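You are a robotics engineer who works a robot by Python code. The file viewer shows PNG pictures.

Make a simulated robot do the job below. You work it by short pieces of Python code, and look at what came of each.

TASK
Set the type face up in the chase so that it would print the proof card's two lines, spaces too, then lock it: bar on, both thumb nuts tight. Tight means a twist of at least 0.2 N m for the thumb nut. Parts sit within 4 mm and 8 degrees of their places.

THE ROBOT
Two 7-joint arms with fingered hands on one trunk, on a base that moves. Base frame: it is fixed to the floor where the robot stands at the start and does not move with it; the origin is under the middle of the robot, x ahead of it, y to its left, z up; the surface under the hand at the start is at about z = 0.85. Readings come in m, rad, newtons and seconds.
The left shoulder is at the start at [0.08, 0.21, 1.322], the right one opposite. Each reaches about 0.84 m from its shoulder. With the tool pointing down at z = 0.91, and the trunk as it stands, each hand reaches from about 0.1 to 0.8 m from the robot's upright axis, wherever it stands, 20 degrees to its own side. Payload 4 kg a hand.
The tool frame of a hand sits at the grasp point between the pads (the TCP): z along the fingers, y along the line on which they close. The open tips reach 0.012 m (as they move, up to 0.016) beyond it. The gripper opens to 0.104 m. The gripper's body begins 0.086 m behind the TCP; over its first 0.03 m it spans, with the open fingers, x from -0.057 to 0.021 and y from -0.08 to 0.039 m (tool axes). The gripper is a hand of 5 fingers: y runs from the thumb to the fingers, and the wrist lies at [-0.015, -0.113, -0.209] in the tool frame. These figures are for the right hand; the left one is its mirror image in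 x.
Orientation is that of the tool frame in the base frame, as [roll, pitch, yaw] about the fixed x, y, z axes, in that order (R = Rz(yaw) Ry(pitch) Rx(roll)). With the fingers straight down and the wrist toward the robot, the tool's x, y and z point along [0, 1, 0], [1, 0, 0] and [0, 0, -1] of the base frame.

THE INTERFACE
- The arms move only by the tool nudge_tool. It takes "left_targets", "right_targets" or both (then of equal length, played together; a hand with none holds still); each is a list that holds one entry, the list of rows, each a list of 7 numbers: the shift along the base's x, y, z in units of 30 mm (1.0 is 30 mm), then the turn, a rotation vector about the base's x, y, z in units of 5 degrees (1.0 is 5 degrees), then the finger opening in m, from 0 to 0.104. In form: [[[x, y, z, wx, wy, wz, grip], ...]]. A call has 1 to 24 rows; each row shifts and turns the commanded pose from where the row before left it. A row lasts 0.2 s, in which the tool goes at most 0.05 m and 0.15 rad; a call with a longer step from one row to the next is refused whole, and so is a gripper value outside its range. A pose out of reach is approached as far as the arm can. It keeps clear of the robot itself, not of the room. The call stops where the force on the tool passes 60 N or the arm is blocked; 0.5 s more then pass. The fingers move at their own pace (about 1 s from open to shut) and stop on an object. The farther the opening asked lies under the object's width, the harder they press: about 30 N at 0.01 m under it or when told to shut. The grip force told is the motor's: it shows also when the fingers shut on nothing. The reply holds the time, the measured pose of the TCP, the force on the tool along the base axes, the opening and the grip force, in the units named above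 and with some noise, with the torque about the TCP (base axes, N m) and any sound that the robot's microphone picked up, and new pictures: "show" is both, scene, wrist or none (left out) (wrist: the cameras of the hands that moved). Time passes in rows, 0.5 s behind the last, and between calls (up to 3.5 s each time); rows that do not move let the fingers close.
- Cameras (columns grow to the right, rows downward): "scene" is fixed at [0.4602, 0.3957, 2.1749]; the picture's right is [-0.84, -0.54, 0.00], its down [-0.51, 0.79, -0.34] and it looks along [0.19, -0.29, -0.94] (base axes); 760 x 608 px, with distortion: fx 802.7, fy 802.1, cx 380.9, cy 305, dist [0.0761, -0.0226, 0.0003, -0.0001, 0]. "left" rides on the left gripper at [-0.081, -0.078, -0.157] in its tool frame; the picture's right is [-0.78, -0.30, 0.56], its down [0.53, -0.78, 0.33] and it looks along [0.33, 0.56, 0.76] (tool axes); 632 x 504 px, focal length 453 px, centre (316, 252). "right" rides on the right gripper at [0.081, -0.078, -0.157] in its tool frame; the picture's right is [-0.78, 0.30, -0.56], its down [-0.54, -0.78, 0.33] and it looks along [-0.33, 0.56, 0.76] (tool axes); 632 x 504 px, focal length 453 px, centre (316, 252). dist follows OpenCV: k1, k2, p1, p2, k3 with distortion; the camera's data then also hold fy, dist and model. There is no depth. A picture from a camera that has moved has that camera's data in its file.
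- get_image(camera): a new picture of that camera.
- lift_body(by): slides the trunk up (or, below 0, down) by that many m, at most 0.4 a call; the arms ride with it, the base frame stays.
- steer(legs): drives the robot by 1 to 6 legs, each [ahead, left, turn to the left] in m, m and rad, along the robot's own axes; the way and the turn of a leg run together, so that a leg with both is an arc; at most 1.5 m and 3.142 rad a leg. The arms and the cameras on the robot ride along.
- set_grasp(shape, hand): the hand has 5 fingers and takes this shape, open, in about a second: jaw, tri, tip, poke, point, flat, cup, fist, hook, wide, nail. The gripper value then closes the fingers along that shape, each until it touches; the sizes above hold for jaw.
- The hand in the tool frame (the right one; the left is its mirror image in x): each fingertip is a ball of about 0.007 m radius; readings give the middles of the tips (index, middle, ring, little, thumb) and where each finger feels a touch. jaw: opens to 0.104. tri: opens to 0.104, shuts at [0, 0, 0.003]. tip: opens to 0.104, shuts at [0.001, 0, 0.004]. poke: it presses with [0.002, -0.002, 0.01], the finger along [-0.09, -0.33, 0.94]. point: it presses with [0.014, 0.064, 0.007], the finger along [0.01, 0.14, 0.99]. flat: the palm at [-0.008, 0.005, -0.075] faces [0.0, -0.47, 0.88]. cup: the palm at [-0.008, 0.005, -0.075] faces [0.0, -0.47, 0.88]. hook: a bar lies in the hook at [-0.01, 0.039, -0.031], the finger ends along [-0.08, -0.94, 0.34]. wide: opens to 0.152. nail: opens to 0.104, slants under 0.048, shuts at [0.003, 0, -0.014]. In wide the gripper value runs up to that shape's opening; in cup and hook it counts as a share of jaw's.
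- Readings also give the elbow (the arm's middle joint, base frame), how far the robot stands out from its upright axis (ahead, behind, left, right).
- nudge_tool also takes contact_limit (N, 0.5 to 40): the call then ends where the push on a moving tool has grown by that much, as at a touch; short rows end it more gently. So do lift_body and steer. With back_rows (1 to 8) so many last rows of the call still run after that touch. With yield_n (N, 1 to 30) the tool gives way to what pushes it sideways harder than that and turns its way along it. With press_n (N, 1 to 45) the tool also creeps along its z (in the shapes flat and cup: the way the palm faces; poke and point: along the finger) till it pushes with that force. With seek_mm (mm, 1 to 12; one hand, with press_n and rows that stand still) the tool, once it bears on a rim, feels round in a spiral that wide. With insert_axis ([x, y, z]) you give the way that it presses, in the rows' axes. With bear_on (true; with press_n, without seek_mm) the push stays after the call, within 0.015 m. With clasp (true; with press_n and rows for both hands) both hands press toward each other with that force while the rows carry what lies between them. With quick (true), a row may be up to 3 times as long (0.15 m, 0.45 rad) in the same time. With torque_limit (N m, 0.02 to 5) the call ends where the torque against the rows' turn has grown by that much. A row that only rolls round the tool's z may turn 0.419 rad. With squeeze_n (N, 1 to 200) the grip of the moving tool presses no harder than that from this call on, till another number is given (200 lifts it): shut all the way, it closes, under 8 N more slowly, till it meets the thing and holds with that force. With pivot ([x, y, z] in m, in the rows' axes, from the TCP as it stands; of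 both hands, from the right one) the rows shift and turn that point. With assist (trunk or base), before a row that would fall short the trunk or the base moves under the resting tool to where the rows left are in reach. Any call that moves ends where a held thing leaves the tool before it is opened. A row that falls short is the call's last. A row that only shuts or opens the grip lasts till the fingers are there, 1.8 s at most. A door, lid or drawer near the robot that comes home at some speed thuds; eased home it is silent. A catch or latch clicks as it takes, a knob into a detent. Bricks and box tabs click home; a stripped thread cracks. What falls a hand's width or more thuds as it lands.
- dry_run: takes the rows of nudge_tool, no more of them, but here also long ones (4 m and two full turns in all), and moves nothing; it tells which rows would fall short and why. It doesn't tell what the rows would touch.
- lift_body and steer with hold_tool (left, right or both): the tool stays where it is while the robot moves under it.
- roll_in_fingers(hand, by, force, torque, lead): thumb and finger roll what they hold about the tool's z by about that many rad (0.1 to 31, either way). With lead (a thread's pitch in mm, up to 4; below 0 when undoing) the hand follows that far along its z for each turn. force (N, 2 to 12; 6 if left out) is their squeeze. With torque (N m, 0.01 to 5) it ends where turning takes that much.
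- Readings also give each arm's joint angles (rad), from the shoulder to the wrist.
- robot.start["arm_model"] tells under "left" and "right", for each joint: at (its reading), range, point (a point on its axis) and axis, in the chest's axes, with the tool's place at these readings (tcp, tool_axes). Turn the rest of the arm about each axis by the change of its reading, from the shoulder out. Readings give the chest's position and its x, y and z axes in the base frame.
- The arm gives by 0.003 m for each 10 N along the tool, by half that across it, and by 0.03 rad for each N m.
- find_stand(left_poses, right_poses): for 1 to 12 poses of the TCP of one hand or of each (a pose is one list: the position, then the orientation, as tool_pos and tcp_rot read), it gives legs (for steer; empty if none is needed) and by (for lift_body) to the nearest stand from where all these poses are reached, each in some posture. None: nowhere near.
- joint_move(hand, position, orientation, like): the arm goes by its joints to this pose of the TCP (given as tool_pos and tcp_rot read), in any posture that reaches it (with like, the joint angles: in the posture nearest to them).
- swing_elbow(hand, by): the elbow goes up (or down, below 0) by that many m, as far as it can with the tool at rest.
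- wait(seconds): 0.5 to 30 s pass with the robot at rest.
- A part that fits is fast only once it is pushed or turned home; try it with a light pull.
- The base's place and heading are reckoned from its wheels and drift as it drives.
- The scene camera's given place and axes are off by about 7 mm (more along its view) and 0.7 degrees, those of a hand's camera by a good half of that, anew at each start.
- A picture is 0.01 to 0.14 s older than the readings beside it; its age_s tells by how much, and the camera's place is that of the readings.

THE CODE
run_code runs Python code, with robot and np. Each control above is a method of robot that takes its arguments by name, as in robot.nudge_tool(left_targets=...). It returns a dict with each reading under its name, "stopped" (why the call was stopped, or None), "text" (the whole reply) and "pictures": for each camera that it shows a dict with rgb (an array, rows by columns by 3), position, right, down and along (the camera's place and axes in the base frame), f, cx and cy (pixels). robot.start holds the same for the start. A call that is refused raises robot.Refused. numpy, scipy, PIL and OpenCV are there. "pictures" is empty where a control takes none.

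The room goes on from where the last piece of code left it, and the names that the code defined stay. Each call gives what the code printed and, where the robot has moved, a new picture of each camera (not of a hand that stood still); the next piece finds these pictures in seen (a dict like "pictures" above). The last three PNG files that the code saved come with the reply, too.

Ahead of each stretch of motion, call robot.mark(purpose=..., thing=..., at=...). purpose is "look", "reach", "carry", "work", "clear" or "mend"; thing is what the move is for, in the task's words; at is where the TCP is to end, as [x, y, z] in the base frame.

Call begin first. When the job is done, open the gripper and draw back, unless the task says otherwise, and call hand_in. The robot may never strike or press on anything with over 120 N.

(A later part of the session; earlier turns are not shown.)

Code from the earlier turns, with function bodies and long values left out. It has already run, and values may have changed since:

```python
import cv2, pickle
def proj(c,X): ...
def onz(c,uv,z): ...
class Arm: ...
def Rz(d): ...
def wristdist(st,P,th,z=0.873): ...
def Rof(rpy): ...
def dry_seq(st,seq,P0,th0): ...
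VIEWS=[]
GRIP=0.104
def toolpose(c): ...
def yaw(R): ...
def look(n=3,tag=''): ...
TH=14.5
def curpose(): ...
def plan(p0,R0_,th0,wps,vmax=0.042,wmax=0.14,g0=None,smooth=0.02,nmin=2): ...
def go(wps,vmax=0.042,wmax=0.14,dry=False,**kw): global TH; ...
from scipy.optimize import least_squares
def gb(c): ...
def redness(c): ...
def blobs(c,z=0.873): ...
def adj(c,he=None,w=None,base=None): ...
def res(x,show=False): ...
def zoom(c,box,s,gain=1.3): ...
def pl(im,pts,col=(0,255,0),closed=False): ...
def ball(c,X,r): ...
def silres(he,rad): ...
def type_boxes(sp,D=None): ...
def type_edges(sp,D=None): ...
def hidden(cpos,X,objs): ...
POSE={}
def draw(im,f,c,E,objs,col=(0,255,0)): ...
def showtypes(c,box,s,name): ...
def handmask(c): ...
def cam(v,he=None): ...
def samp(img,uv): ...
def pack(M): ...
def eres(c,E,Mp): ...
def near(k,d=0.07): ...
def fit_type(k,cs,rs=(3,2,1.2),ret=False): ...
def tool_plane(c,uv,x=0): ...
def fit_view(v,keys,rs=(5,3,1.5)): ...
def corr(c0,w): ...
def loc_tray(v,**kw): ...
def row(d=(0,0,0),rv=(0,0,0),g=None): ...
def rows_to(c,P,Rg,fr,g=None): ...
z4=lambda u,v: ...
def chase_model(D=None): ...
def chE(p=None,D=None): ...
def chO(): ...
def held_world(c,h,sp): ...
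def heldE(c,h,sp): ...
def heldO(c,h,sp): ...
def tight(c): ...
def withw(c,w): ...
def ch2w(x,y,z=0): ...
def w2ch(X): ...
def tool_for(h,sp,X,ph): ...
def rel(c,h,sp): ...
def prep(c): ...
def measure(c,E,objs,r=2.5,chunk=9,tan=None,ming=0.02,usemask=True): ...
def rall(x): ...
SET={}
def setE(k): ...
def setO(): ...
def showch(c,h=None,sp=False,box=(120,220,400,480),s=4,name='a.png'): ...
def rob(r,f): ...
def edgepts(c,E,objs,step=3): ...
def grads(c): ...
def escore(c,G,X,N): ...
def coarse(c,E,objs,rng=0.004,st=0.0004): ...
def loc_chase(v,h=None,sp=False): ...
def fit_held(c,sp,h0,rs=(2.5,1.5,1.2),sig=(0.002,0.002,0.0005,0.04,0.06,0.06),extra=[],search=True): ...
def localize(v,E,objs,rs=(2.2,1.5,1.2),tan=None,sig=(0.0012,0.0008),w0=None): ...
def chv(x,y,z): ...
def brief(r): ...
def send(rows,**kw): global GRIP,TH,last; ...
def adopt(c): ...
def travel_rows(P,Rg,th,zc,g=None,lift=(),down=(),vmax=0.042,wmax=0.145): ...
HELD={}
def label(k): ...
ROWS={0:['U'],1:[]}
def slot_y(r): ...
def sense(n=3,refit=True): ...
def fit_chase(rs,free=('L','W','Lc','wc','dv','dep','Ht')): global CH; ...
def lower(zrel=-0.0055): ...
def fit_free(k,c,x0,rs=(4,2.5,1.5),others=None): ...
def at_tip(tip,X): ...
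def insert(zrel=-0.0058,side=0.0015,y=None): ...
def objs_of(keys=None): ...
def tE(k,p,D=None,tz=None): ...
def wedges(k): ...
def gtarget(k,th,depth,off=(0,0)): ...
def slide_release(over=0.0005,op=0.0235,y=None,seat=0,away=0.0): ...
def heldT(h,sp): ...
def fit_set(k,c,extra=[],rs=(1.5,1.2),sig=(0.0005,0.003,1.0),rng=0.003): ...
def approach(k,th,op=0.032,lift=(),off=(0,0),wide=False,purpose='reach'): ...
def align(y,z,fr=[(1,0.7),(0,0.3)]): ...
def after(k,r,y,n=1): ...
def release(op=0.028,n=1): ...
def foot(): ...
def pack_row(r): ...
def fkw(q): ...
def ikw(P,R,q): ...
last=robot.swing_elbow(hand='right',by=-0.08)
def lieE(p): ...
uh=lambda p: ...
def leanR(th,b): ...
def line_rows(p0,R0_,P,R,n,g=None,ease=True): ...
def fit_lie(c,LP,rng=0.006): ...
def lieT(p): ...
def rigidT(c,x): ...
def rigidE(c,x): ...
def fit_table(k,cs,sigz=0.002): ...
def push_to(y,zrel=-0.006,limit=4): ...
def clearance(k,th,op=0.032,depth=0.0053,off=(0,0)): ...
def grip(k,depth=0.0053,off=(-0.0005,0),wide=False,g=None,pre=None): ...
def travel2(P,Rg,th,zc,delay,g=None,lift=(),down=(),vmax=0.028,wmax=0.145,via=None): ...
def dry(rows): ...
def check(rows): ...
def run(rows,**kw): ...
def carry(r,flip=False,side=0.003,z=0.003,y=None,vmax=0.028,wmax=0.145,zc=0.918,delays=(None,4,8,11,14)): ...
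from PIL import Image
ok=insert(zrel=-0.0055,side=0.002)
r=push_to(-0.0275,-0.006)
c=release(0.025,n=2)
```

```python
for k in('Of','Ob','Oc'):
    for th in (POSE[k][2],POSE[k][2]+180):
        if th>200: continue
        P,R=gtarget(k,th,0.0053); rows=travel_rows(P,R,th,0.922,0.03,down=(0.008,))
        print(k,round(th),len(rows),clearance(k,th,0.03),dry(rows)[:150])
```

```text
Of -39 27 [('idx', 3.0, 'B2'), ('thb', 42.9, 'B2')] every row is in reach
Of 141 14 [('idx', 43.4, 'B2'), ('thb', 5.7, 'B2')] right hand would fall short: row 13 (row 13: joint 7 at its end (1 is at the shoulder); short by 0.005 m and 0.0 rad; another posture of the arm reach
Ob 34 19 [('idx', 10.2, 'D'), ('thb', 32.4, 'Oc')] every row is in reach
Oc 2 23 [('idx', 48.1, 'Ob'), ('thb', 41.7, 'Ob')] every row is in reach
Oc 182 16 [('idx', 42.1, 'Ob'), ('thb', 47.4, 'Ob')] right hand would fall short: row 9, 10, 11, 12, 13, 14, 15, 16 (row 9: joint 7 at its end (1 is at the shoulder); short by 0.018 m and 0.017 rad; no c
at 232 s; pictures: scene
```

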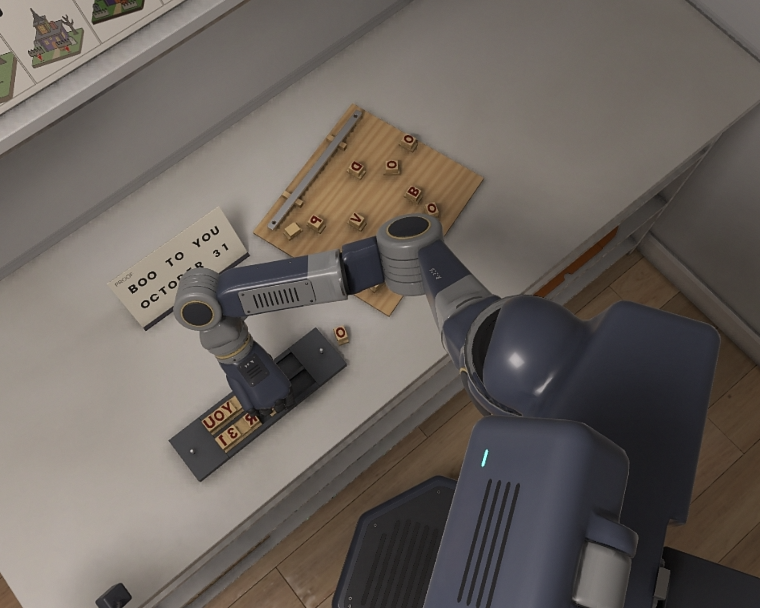

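```python
c,d=approach('Ob',34,op=0.031)
showtypes(c,(160,230,420,480),3,'a.png')
assert np.abs(d[:2]).max()<1.0 and abs(d[2])<3
grip('Ob')
c=carry(1,False,side=0.0035,z=0.003)
showch(c,HELD['h'],False,(140,230,420,490),4,'b.png')
```

```text
t 236.7 F [0.0, 0.2, 0.6] w 0.0301 gf 0.0 stop None q [1.48, 1.02, -1.02, 0.56, 1.49, -1.26, -1.5]
  loc n 239 mad 0.36 dtool [0. 0. 0.] drot [0. 0. 0.]
  moved-vs-told [ 2.3 -1.7  0.4] [-0.19  0.38  0.17]
  refit Ob (36, np.float64(0.18547907266271776)) [-0.04  0.32  0.11]
  t 238.7 F [0.1, -0.3, -0.6] w 0.0193 gf 5.2 stop None q [1.46, 1.0, -1.0, 0.51, 1.5, -1.24, -1.56]
  > right_mean force: [-0.12, -0.19, -0.15]
  tips [0.0002 0.0149 0.0039] [ 0.0003 -0.0181  0.0019] [[0.0002, 0.0103, 0.004], None, None, None, [0.0005, -0.0118, 0.0027]]
  held [-0.5 -1.2 -2.1] [ 1.2 -0.1 -0. ] n 40 mad 0.08
  path None 22
  t 243.6 F [0.2, 0.0, -0.4] w 0.0186 gf 5.0 stop None q [1.39, -0.79, -0.98, 1.93, -0.69, -0.78, 0.09]
  tips [0.0002, 0.0149, 0.0039] [0.0001, -0.018, 0.0022] elbow [0.3475, 0.3177, 1.1151]
  loc n 577 mad 0.33 dtool [-0.4  1.2  1. ] drot [-0.03 -0.02  0.03]
  moved-vs-told [-1.6  2.6  1.9] [-0.39  0.16 -0.12]
  held [-0.3 -1.9 -2.2] [-0.9 -0.6 -1.1] n 31 mad 0.05
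  set Oa [18.47 10.06  0.1 ] n 36 mad 0.17 score 0.35
  set T1 [18.47 -8.45  0.38] n 34 mad 0.17 score 0.3
  set E [-18.11 -10.02  -0.2 ] n 51 mad 0.19 score 0.32
  set B1 [-18.49 -28.39   0.13] n 38 mad 0.21 score 0.32
  foot in chase mm [-20.56 -47.53   5.04] rot [-0.9 -2.1  1. ]
at 244 s; pictures: scene, right, a.png, b.png
```

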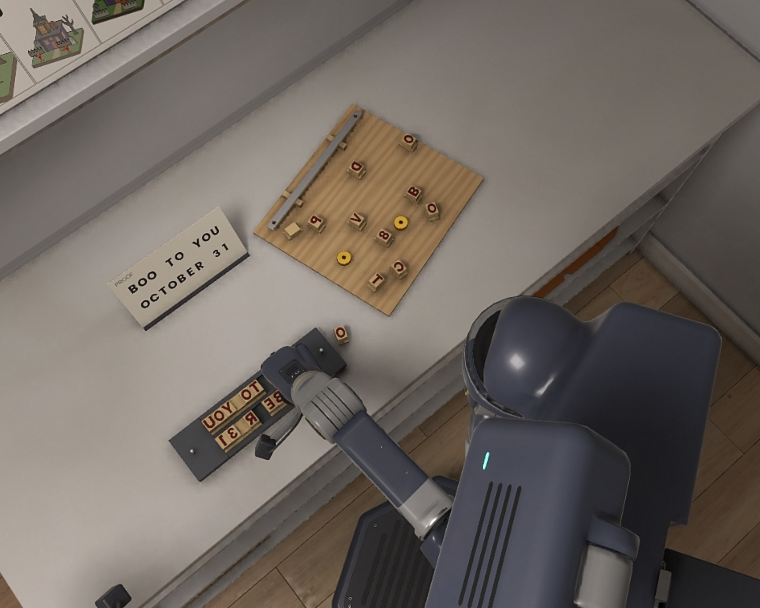

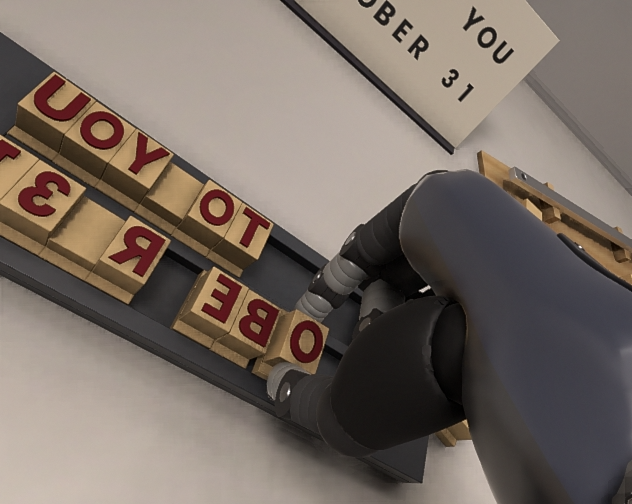

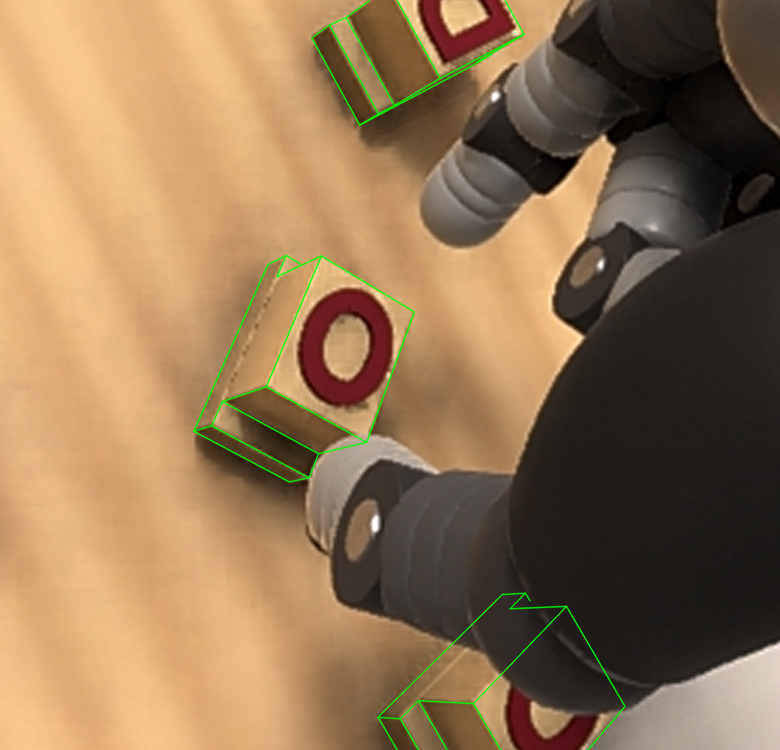

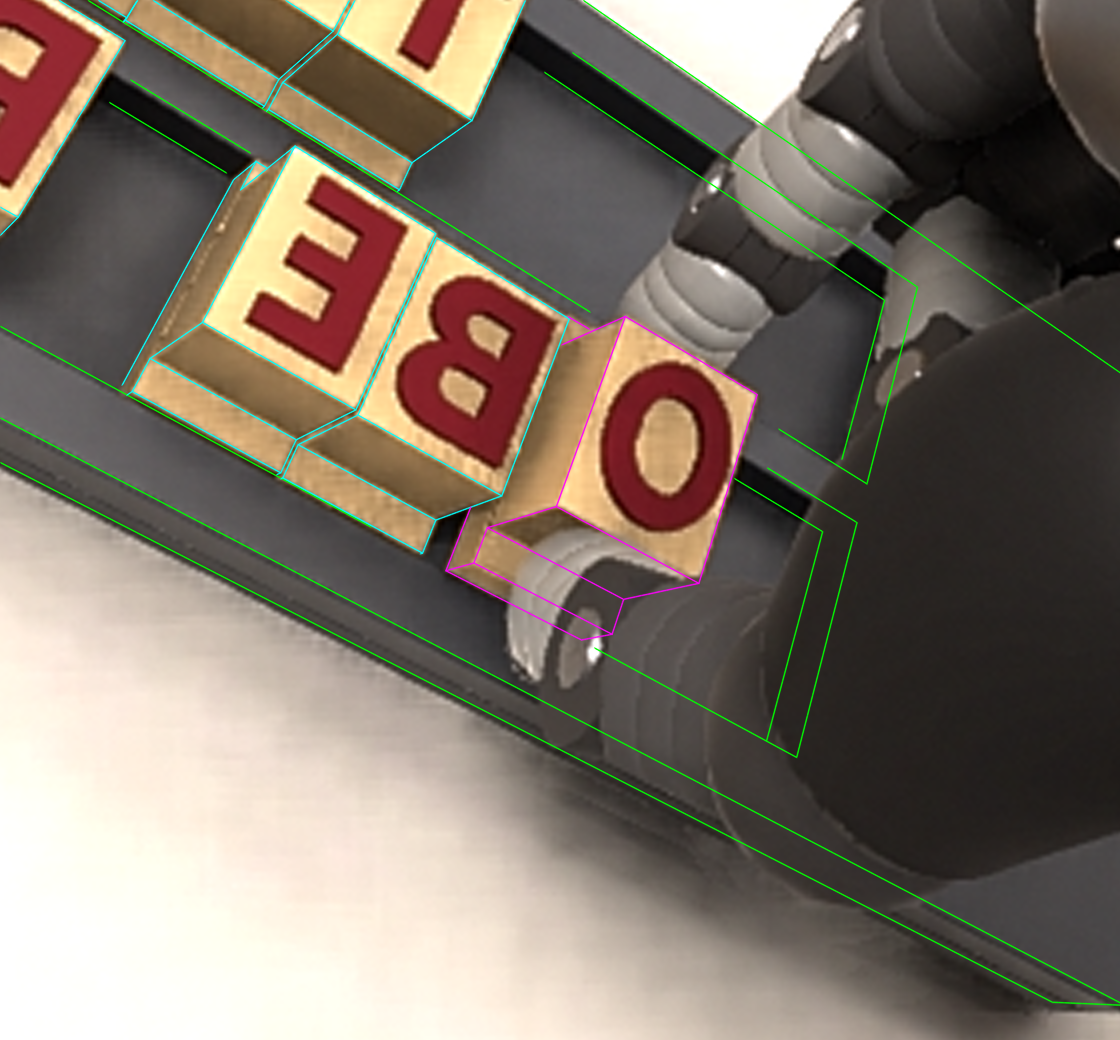

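```python
ok=insert(zrel=-0.0055,side=0.002); print(ok)
c=sense(2,False)
assert ok and HELD['X'][2]<-0.003
y=pack_row(1); print(y)
r=push_to(y+0.0003,-0.006)
c=release(0.025,n=3)
showch(c,None,False,(0,60,400,480),3,'a.png')
```

```text
t 245.2 F [-0.7, -0.4, -0.3] w 0.0185 gf 4.7 stop None q [1.44, -0.76, -1.0, 1.92, -0.65, -0.83, 0.07]
  loc n 587 mad 0.35 dtool [0.1 0.2 1.6] drot [-0.03 -0.03  0.03]
  moved-vs-told [ 0.9 -0.8 -1. ] [-0.01 -0.14  0.27]
  held [ 0.2 -2.  -2.3] [-1.9 -0.1  0.6] n 32 mad 0.1
  foot in chase mm [-16.7  -48.24   0.53] rot [ 0.5 -1.1 -1.5]
  t 246.3 F [0.6, -0.5, 0.4] w 0.0185 gf 4.8 stop None q [1.44, -0.74, -1.0, 1.9, -0.64, -0.85, 0.06]
True
  loc n 600 mad 0.24 dtool [ 1.   0.5 -0.4] drot [-0.01 -0.06 -0.02]
  moved-vs-told [-0.  -0.1 -0.5] [-0.08 -0.08 -0.44]
  held [ 0.2 -1.8 -2.3] [-1.2 -0.6  0.6] n 26 mad 0.12
  foot in chase mm [-18.02 -48.67  -5.97] rot [-0.5  0.6 -0.4]
-0.025999999999999995
  t 248.1 F [0.6, -0.4, -1.5] w 0.0196 gf 4.4 stop None q [1.48, -0.78, -1.06, 1.86, -0.74, -0.83, 0.11]
  t 249.6 F [-0.2, 0.2, 0.1] w 0.0244 gf 0.1 stop None q [1.49, -0.81, -1.12, 1.93, -0.76, -0.9, 0.09]
  loc n 598 mad 0.43 dtool [0. 0. 0.] drot [0. 0. 0.]
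  moved-vs-told [-0.1  0.8 -0.7] [-0.03  0.02 -0.01]
  set Ob [-18.17 -26.88   1.02] n 28 mad 0.17 score 0.33
  set B1 [-18.13  -8.89   1.24] n 35 mad 0.11 score 0.3
  set E [-18.05   9.39   0.83] n 36 mad 0.2 score 0.34
at 250 s; pictures: scene, right, a.png
```

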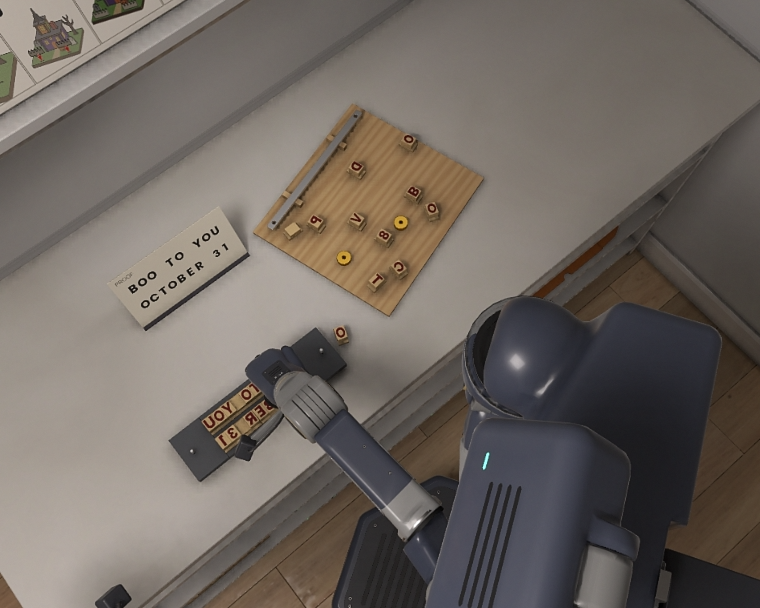

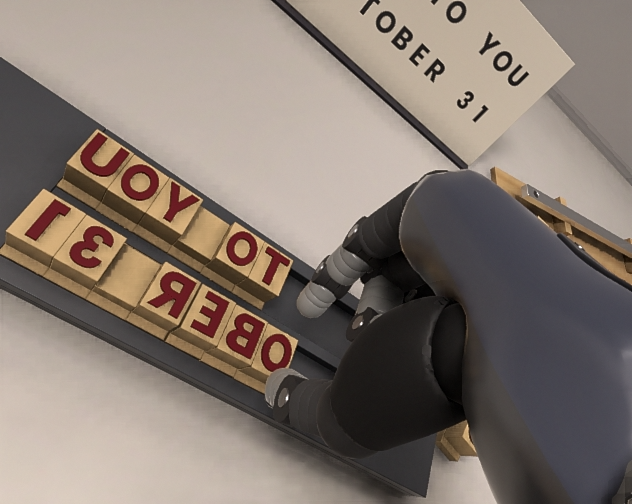

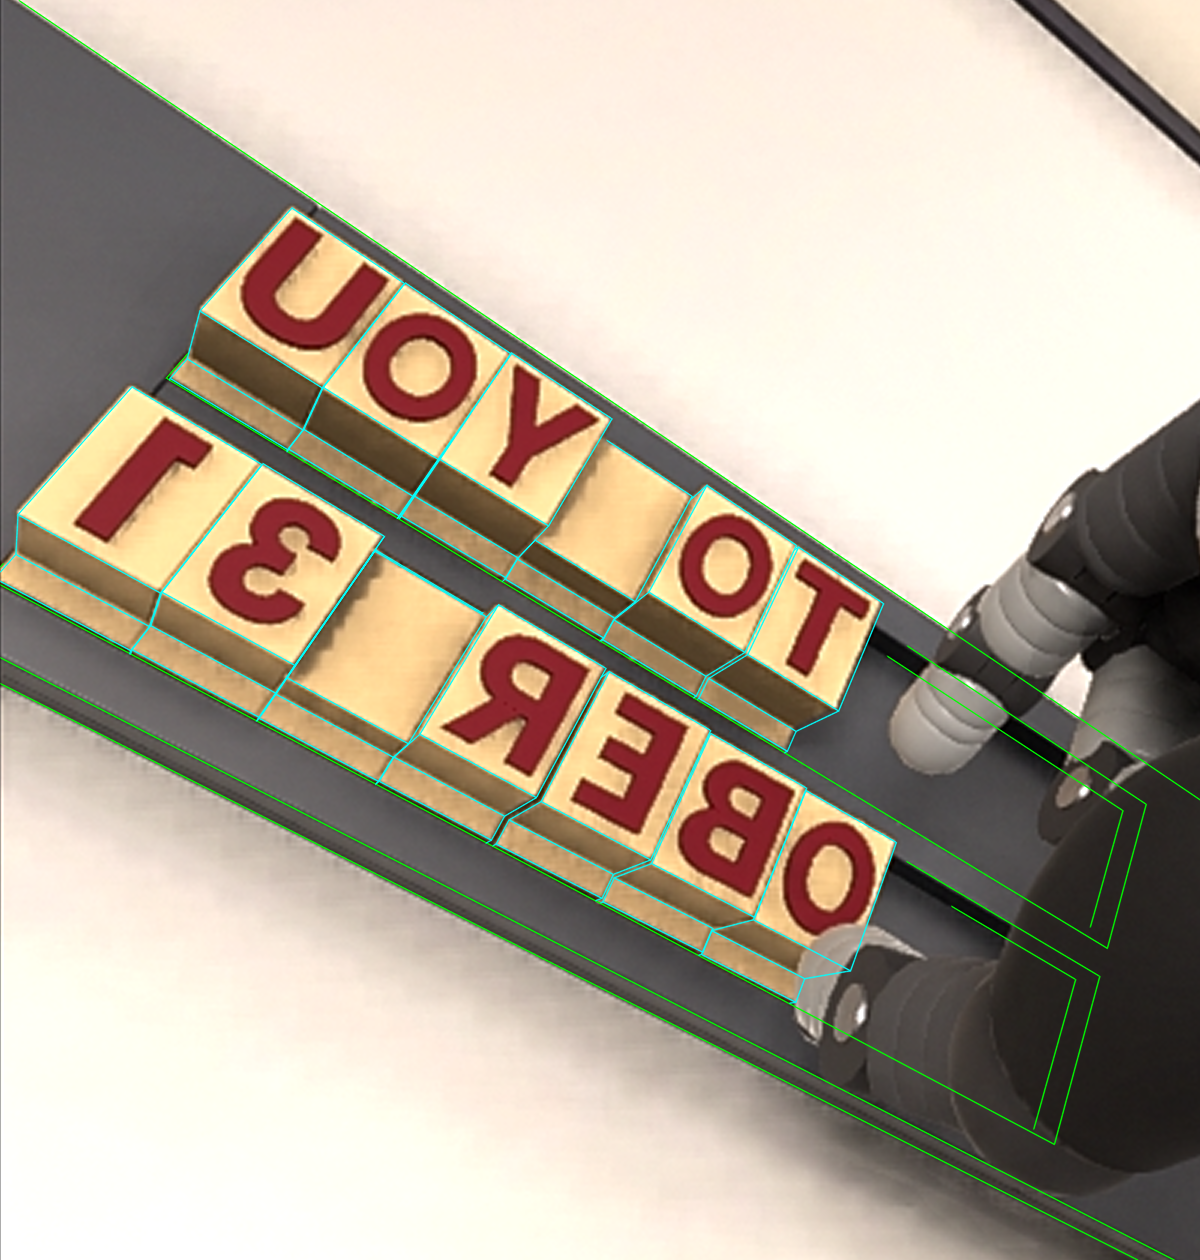

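```python
def localize(v,E,objs,rs=(2.2,1.5,1.2),tan=None,sig=(0.0012,0.0008),w0=None):
    c0=cam(v); w=np.round(np.r_[coarse(c0,E,objs),0,0,0],6)
    for r in rs:
        M=pack(measure(corr(c0,w),E,objs,r,tan=tan))
        s=least_squares(lambda w:np.r_[rob(eres(adj(c0,None,w),E,M)/0.4,r/1.6)*0.7,w[:3]/sig[0],w[3:]/sig[1]],w,x_scale=1e-3); w=s.x
    c=corr(c0,w); e=np.abs(eres(c,E,M)); c['q']=(len(e),np.median(e)); print('  loc n',len(e),'mad',round(np.median(e),2),'dtool',((c['tool'][0]-c0['tool'][0])*1000).round(1),'drot',np.degrees(w[3:]).round(2)); return c
c=loc_chase(VIEWS[-1]); adopt(c)
for j in ROWS[1][-3:]+ROWS[0][-2:]: fit_set(j,c)
for i,v in enumerate(VIEWS):
    if v['tag'].startswith(('hover','grip','start')) or i<6:
        c0=cam(v); uv=proj(c0,np.array([[0.955,-0.025,0.872],[0.952,-0.16,0.872],[0.95,-0.287,0.872]]))
        print(i,v['tag'],c0['position'].round(3),uv.round(0).tolist())
```

```text
loc n 622 mad 0.27 dtool [ 0.  -0.2  0.1] drot [-0.02 -0.05  0.04]
  moved-vs-told [ 0.  -0.2  0.1] [-0.02 -0.05  0.04]
  set E [-17.93   9.12   0.94] n 37 mad 0.21 score 0.35
  set B1 [-18.    -9.12   1.27] n 35 mad 0.11 score 0.32
  set Ob [-18.04 -27.14   1.28] n 28 mad 0.13 score 0.33
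  set Oa [18.54  9.87  0.25] n 37 mad 0.19 score 0.33
  set T1 [18.59 -8.13  0.27] n 33 mad 0.15 score 0.34
0 start [ 0.409 -0.142  1.302] [[184.0, -12.0], [267.0, 59.0], [336.0, 118.0]]
1 stand [0.756 0.266 1.301] [[364.0, 455.0], [439.0, 530.0], [504.0, 594.0]]
2 tray1 [0.694 0.108 1.163] [[210.0, 85.0], [338.0, 126.0], [425.0, 153.0]]
3 tray2 [ 0.744 -0.1    1.136] [[-800.0, 118.0], [-188.0, 30.0], [60.0, -7.0]]
4 hoverU [ 0.788 -0.196  1.059] [[18021.0, -5785.0], [-1257.0, 231.0], [-321.0, -65.0]]
5 gripU [ 0.788 -0.197  1.037] [[5200.0, -1398.0], [-1676.0, 182.0], [-365.0, -123.0]]
7 hover9 [0.779 0.423 1.053] [[603.0, 272.0], [666.0, 304.0], [712.0, 326.0]]
11 hover1 [ 0.688 -0.011  1.056] [[345.0, 93.0], [471.0, 230.0], [572.0, 338.0]]
17 hover3 [ 0.698 -0.103  1.055] [[520.0, 495.0], [498.0, 837.0], [452.0, 1570.0]]
21 hoverOd [ 0.693 -0.194  1.057] [[153.0, -121.0], [308.0, 58.0], [432.0, 201.0]]
23 hoverOe [ 0.706 -0.009  1.056] [[-12.0, -125.0], [249.0, -25.0], [388.0, 28.0]]
24 gripOe [ 0.709 -0.008  1.037] [[-9.0, -163.0], [265.0, -46.0], [406.0, 14.0]]
30 hoverY [ 0.718 -0.111  1.055] [[226.0, -0.0], [376.0, 169.0], [496.0, 302.0]]
31 gripY [ 0.719 -0.108  1.038] [[238.0, -20.0], [393.0, 159.0], [515.0, 299.0]]
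35 hoversp2 [ 0.765 -0.104  1.057] [[147.0, 17.0], [335.0, 194.0], [473.0, 323.0]]
36 gripsp2 [ 0.764 -0.104  1.032] [[163.0, -23.0], [362.0, 174.0], [505.0, 316.0]]
40 hoverR [ 0.656 -0.247  1.057] [[160.0, -178.0], [297.0, -4.0], [411.0, 139.0]]
41 gripR [ 0.655 -0.242  1.036] [[177.0, -209.0], [320.0, -24.0], [438.0, 127.0]]
46 hoversp3 [ 0.786 -0.074  1.057] [[-1569.0, 292.0], [-356.0, -65.0], [-33.0, -162.0]]
47 gripsp3 [ 0.784 -0.073  1.031] [[-2544.0, 177.0], [-436.0, -171.0], [-44.0, -238.0]]
51 hoverOa [ 0.954 -0.052  1.057] [[-87.0, 546.0], [171.0, 211.0], [280.0, 66.0]]
52 gripOa [ 0.953 -0.049  1.037] [[-103.0, 543.0], [182.0, 183.0], [294.0, 39.0]]
60 gripOa [0.853 0.339 1.032] [[556.0, 225.0], [628.0, 241.0], [675.0, 252.0]]
65 hoverT1 [ 0.736 -0.107  1.057] [[432.0, 288.0], [467.0, 535.0], [518.0, 891.0]]
66 gripT1 [ 0.734 -0.107  1.037] [[458.0, 278.0], [500.0, 538.0], [562.0, 921.0]]
71 hoverE [ 0.676 -0.155  1.058] [[-31.0, -213.0], [220.0, -31.0], [378.0, 82.0]]
72 gripE [ 0.678 -0.152  1.037] [[-32.0, -273.0], [236.0, -62.0], [398.0, 65.0]]
77 hoverB1 [0.825 0.068 1.057] [[287.0, 208.0], [457.0, 286.0], [564.0, 335.0]]
78 gripB1 [0.821 0.07  1.038] [[310.0, 188.0], [483.0, 272.0], [591.0, 322.0]]
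83 hoverOb [ 0.729 -0.212  1.058] [[254.0, -31.0], [351.0, 152.0], [447.0, 330.0]]
84 gripOb [ 0.724 -0.211  1.037] [[274.0, -51.0], [377.0, 139.0], [478.0, 324.0]]
at 250 s; pictures: none, as the robot has not moved
```

```python
def tile(ids,name,s=1,cols=2):
    ims=[np.clip(VIEWS[i]['fl']*1.25,0,255).astype(np.uint8) for i in ids]
    while len(ims)%cols: ims.append(ims[0]*0)
    T=np.vstack([np.hstack(ims[i:i+cols]) for i in range(0,len(ims),cols)])
    Image.fromarray(T).resize((int(T.shape[1]*s),int(T.shape[0]*s)),Image.LANCZOS).save(name)
tile([2,35,51,83],'a.png',1.4); tile([30,52,21,77],'b.png',1.4)
```

```text
at 250 s; pictures: a.png, b.png
```

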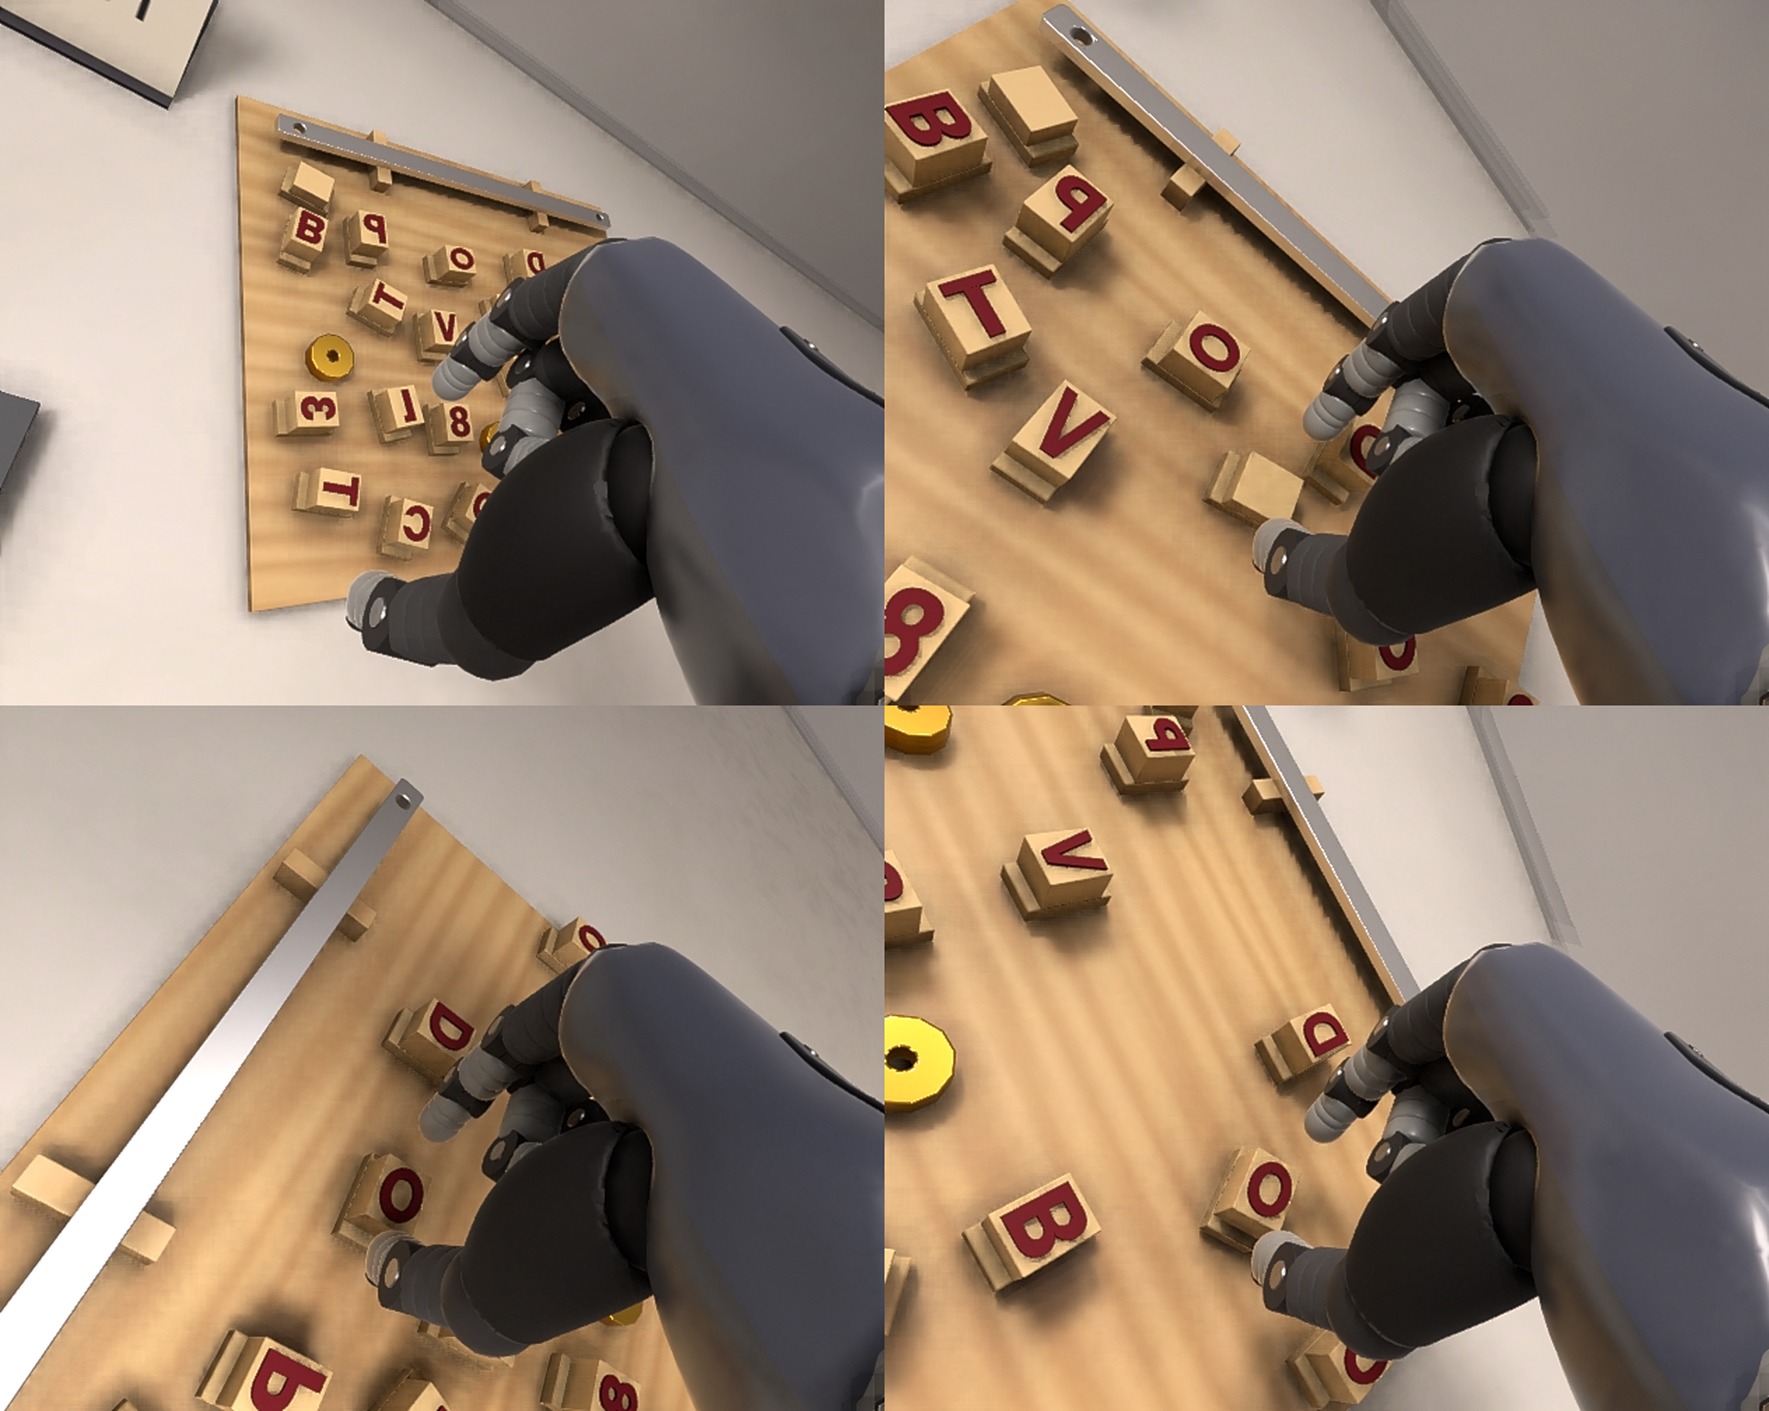

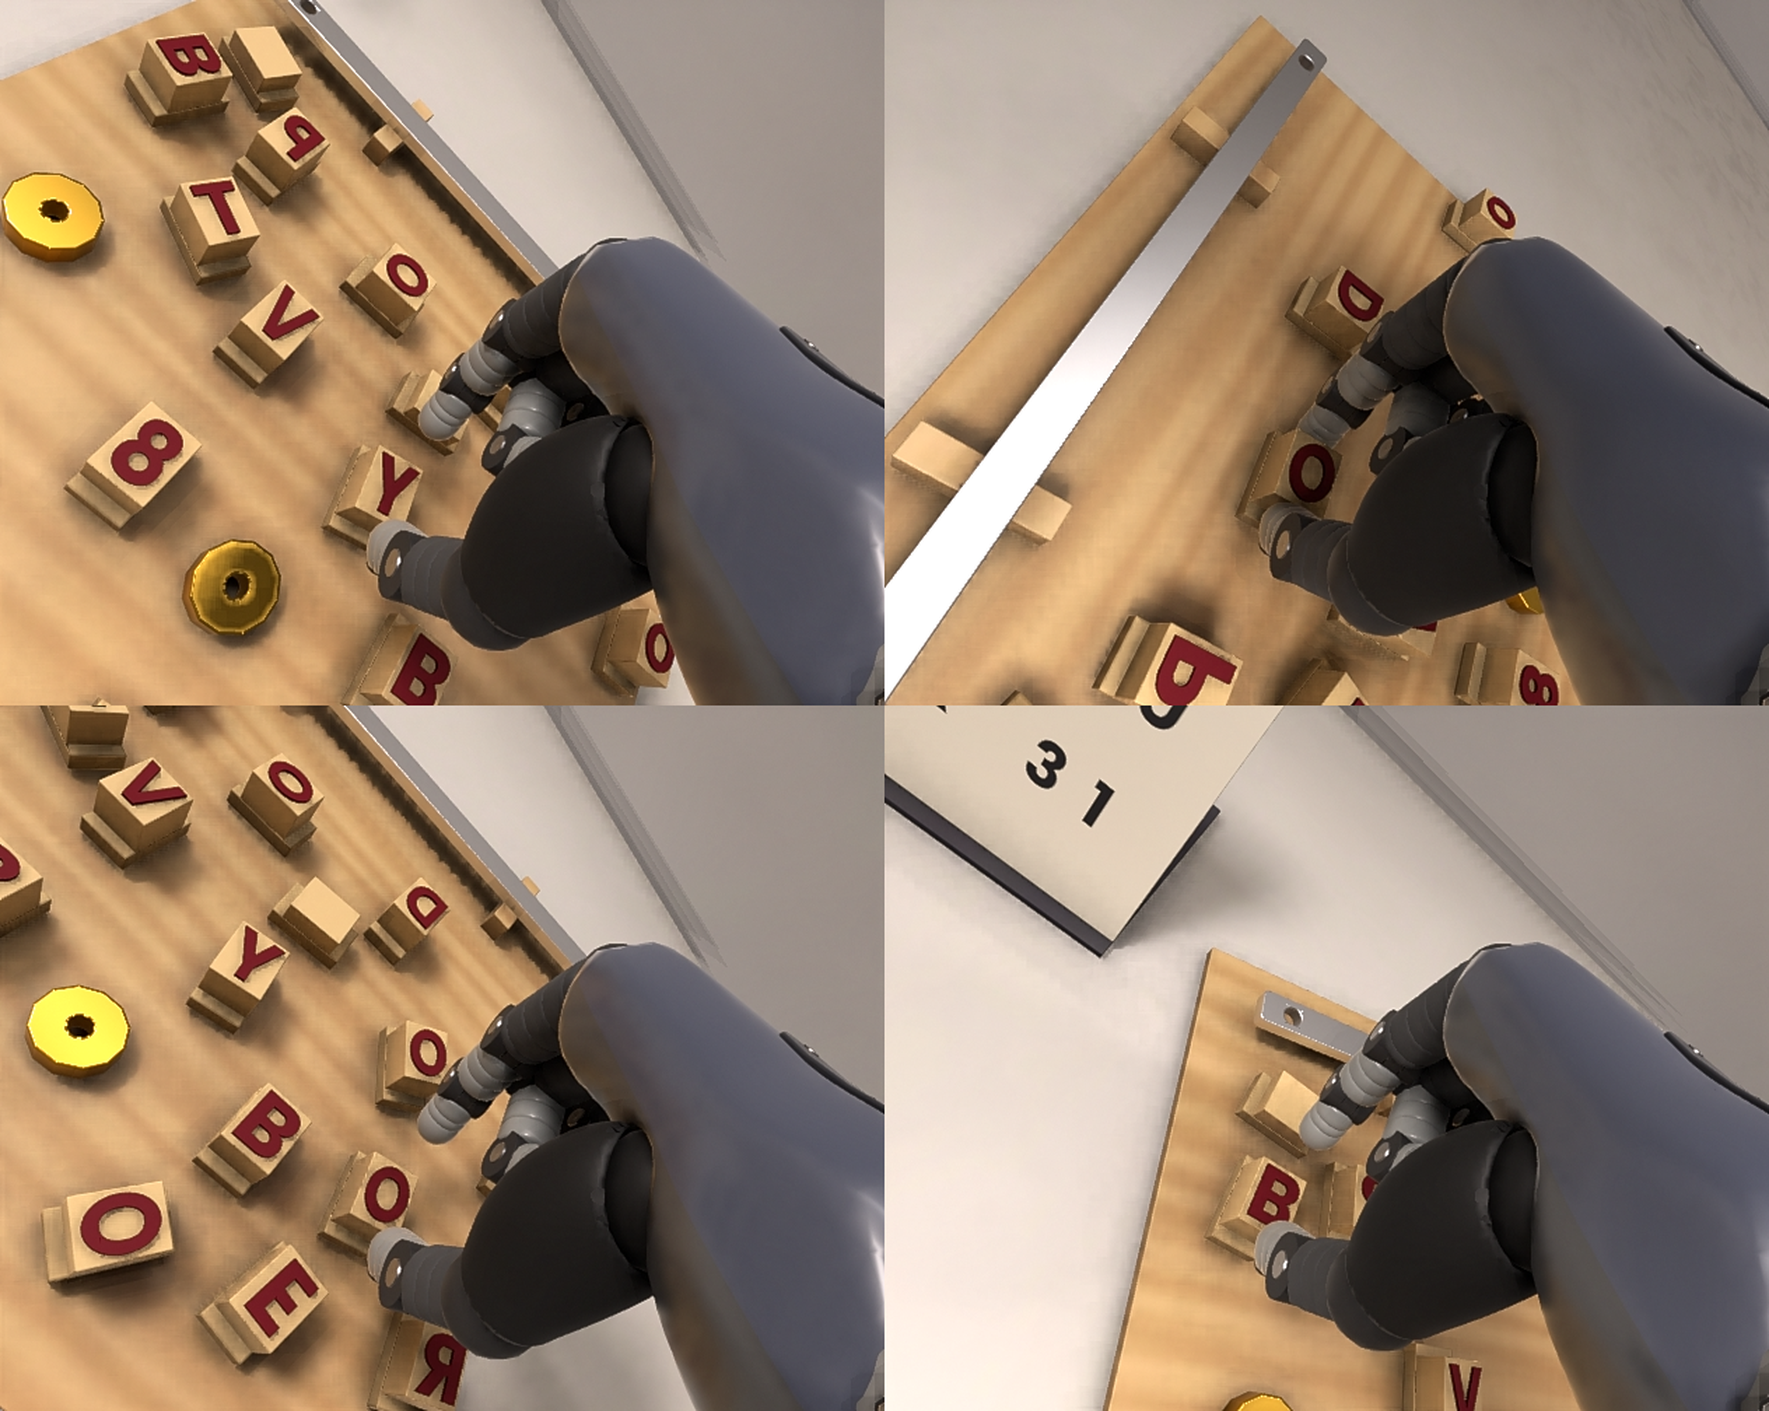

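```python
CB={}
keepOd=POSE.pop('Od')
for i in(2,11,35,36,51,52,77,78,30,21,83):
    try: CB[i]=loc_tray(VIEWS[i])
    except Exception as e: print(i,e)
POSE['Od']=keepOd
def crops(items,name,half=22,s=12,cols=3,ov=None):
    ims=[]
    for c,(u,v) in items:
        u,v=int(u),int(v); box=(u-half,v-half,u+half,v+half); im,f=zoom(c,box,s,1.3); im=np.ascontiguousarray(im)
        if ov: ov(im,f,c)
        for t in range(-20,21,10):
            a=f([u+t,v+t]).astype(int); cv2.line(im,(a[0],0),(a[0],10),(0,255,0),1); cv2.line(im,(0,a[1]),(10,a[1]),(0,255,0),1)
            cv2.putText(im,str(u+t),(a[0]-12,24),0,0.4,(0,255,0)); cv2.putText(im,str(v+t),(12,a[1]+4),0,0.4,(0,255,0))
        ims.append(im)
    while len(ims)%cols: ims.append(ims[0]*0)
    Image.fromarray(np.vstack([np.hstack(ims[i:i+cols]) for i in range(0,len(ims),cols)])).save(name)
crops([(CB[2],(212,91)),(CB[35],(137,22)),(CB[77],(288,221)),(CB[2],(428,155)),(CB[51],(288,66)),(CB[52],(302,42))],'a.png')
```

```text
loc n 121 mad 0.09 dtool [-0.1  0.6 -0.9] drot [ 0.01  0.   -0.  ]
  loc n 167 mad 0.15 dtool [ 1.3  0.8 -0.1] drot [0.01 0.   0.01]
  loc n 175 mad 0.24 dtool [1.  0.3 0.8] drot [-0.01  0.   -0.01]
  loc n 173 mad 0.25 dtool [ 1.2  1.1 -0.7] drot [ 0.01  0.   -0.01]
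  loc n 97 mad 0.18 dtool [ 0.8  0.6 -0.4] drot [-0. -0. -0.]
  loc n 96 mad 0.21 dtool [ 1.7 -0.6  0.5] drot [-0.02 -0.01 -0.03]
  loc n 50 mad 0.15 dtool [ 1.4  1.7 -0.6] drot [ 0.02 -0.01  0.  ]
  loc n 32 mad 0.15 dtool [ 1.   0.4 -0.4] drot [ 0.01 -0.01 -0.  ]
  loc n 175 mad 0.18 dtool [ 0.3 -0.4  0.9] drot [-0.   -0.   -0.04]
  loc n 186 mad 0.22 dtool [-1.6 -1.   0.1] drot [0.02 0.01 0.  ]
  loc n 209 mad 0.23 dtool [-0.3 -0.1  0.7] drot [ 0.01  0.02 -0.02]
at 250 s; pictures: a.png
```

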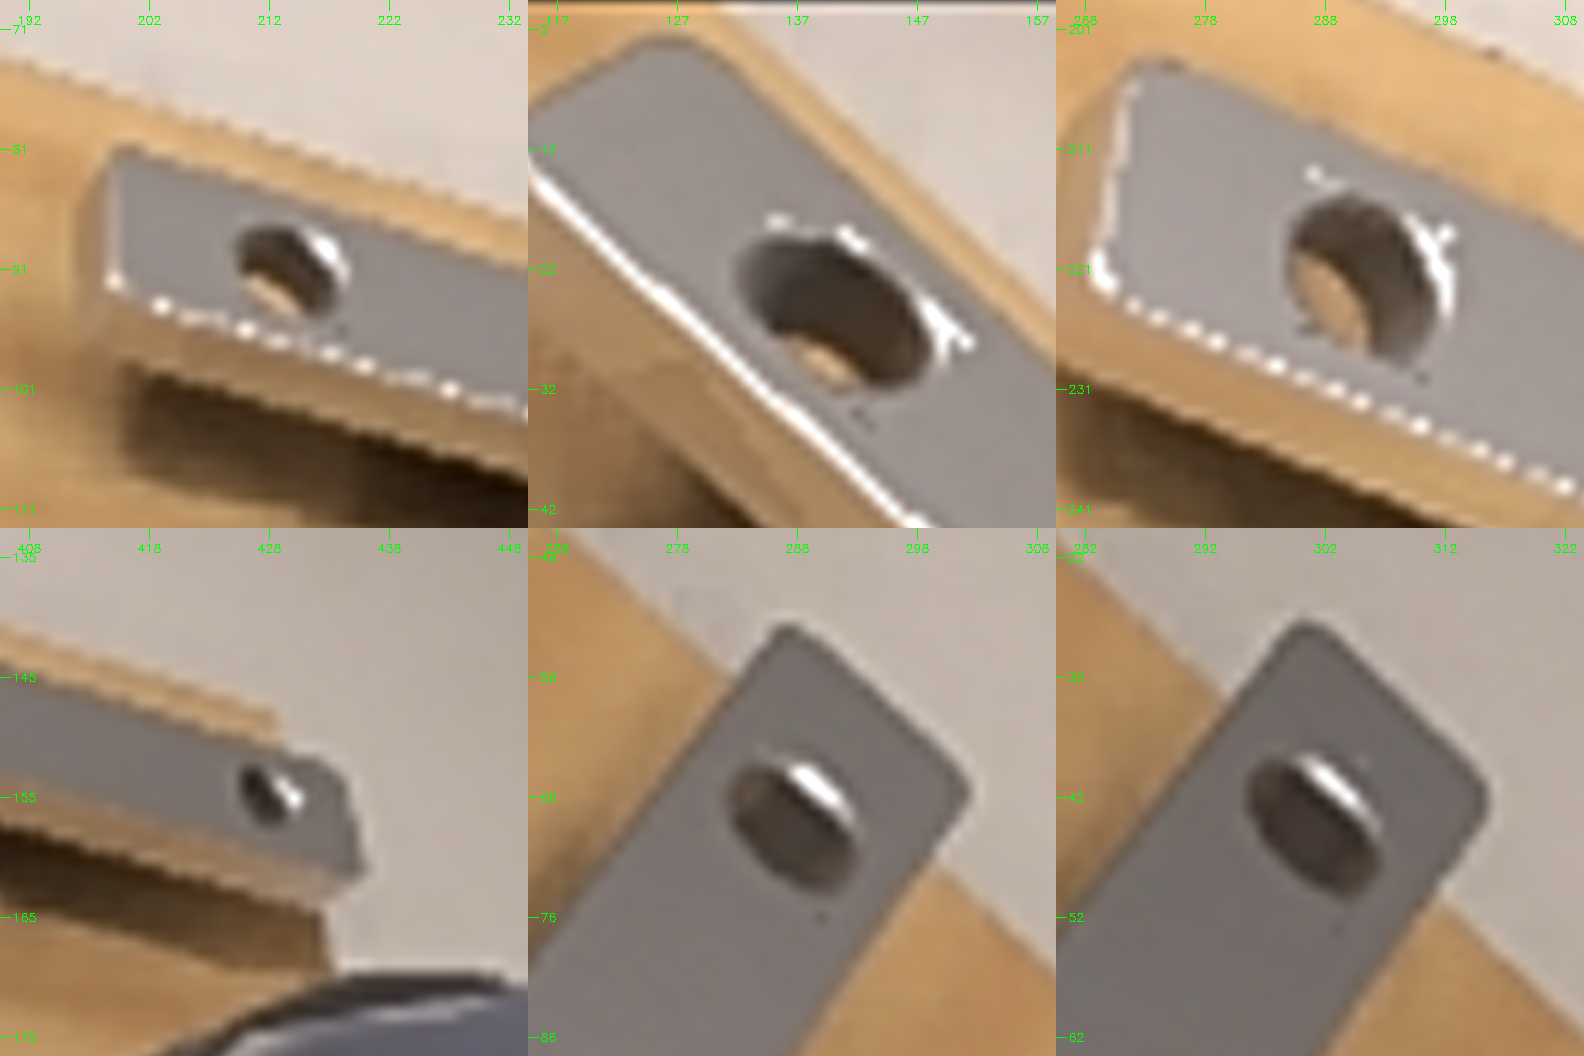

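```python
def tri2(obs):
    X0=onz(obs[0][0],obs[0][1],0.872)
    s=least_squares(lambda X:np.concatenate([proj(c,X)-np.array(uv) for c,uv in obs]),X0,x_scale=1e-3); return s.x,s.fun.round(1)
hl,e1=tri2([(CB[2],(213.7,91.0)),(CB[35],(140.3,25.3)),(CB[77],(291.3,221.7))])
hr,e2=tri2([(CB[2],(428.0,154.7)),(CB[51],(287.6,68.3)),(CB[52],(301.4,44.2))])
print(hl,e1,hr,e2,np.linalg.norm(hl-hr),np.degrees(np.arctan2(*(hl-hr)[[1,0]])))
BD=dict(L=0.286,w=0.013,t=0.006,hs=0.131,hd=0.0075)
def bar_edges(D=None,holes=True):
    D=D or BD; a=D['w']/2; b=D['L']/2; E=[]
    for z in(0,-D['t']):
        q=[(-a,-b,z),(a,-b,z),(a,b,z),(-a,b,z)]; E+=[[q[k],q[(k+1)%4]] for k in range(4)]
    for x in(-a,a):
        for y in(-b,b): E.append([(x,y,0),(x,y,-D['t'])])
    if holes:
        t=np.linspace(0,2*np.pi,13)
        for y in(-D['hs'],D['hs']):
            q=np.c_[D['hd']/2*np.cos(t),y+D['hd']/2*np.sin(t),0*t]; E+=[[q[k],q[k+1]] for k in range(12)]
    return np.array(E,float)
def bar_boxes(D=None):
    D=D or BD; return [(np.array([-D['w']/2,-D['L']/2,-D['t']]),np.array([D['w']/2,D['L']/2,0]))]
BAR=np.r_[(hl+hr)/2,np.degrees(np.arctan2(*(hl-hr)[[1,0]]))-90]; print(BAR)
def ovbar(im,f,c): draw(im,f,c,bar_edges()@Rz(BAR[3]).T+BAR[:3],[(Rz(BAR[3]),BAR[:3],bar_boxes())])
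crops([(CB[2],(212,91)),(CB[35],(137,25)),(CB[77],(283,221)),(CB[2],(425,155)),(CB[51],(288,66)),(CB[52],(100,340))],'a.png',half=32,s=8,ov=ovbar)
```

```text
Traceback (most recent call last):
  File "code87", line 4, in <module>
    hl,e1=tri2([(CB[2],(213.7,91.0)),(CB[35],(140.3,25.3)),(CB[77],(291.3,221.7))])
          ~~~~^^^^^^^^^^^^^^^^^^^^^^^^^^^^^^^^^^^^^^^^^^^^^^^^^^^^^^^^^^^^^^^^^^^^^
  File "code87", line 3, in tri2
    s=least_squares(lambda X:np.concatenate([proj(c,X)-np.array(uv) for c,uv in obs]),X0,x_scale=1e-3); return s.x,s.fun.round(1)
ValueError: `x0` must have at most 1 dimension.
at 250 s; pictures: none, as the robot has not moved
```

```python
def tri2(obs):
    X0=np.ravel(onz(obs[0][0],obs[0][1],0.872))
    s=least_squares(lambda X:np.concatenate([np.ravel(proj(c,X))-np.array(uv) for c,uv in obs]),X0,x_scale=1e-3); return s.x,s.fun.round(1)
hl,e1=tri2([(CB[2],(213.7,91.0)),(CB[35],(140.3,25.3)),(CB[77],(291.3,221.7))])
hr,e2=tri2([(CB[2],(428.0,154.7)),(CB[51],(287.6,68.3)),(CB[52],(301.4,44.2))])
print(hl,e1,hr,e2,np.linalg.norm(hl-hr),np.degrees(np.arctan2(*(hl-hr)[[1,0]])))
BD=dict(L=0.286,w=0.013,t=0.006,hs=0.131,hd=0.0075)
def bar_edges(D=None,holes=True):
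    D=D or BD; a=D['w']/2; b=D['L']/2; E=[]
    for z in(0,-D['t']):
        q=[(-a,-b,z),(a,-b,z),(a,b,z),(-a,b,z)]; E+=[[q[k],q[(k+1)%4]] for k in range(4)]
    for x in(-a,a):
        for y in(-b,b): E.append([(x,y,0),(x,y,-D['t'])])
    if holes:
        t=np.linspace(0,2*np.pi,13)
        for y in(-D['hs'],D['hs']):
            q=np.c_[D['hd']/2*np.cos(t),y+D['hd']/2*np.sin(t),0*t]; E+=[[q[k],q[k+1]] for k in range(12)]
    return np.array(E,float)
def bar_boxes(D=None):
    D=D or BD; return [(np.array([-D['w']/2,-D['L']/2,-D['t']]),np.array([D['w']/2,D['L']/2,0]))]
BAR=np.r_[(hl+hr)/2,np.degrees(np.arctan2(*(hl-hr)[[1,0]]))-90]; print(BAR)
def ovbar(im,f,c): draw(im,f,c,bar_edges()@Rz(BAR[3]).T+BAR[:3],[(Rz(BAR[3]),BAR[:3],bar_boxes())])
crops([(CB[2],(212,91)),(CB[35],(137,25)),(CB[77],(283,221)),(CB[2],(425,155)),(CB[51],(288,66)),(CB[52],(100,340))],'a.png',half=32,s=8,ov=ovbar)
```

```text
[ 0.94839169 -0.02633778  0.87301294] [-0.1  0.1 -0.   0.   0.1 -0.1] [ 0.94647107 -0.28712624  0.87368647] [-0.4  0.1  0.1 -0.1  0.1 -0.1] 0.2607964030284508 89.5780442960631
[ 0.94743138 -0.15673201  0.87334971 -0.4219557 ]
at 250 s; pictures: a.png
```

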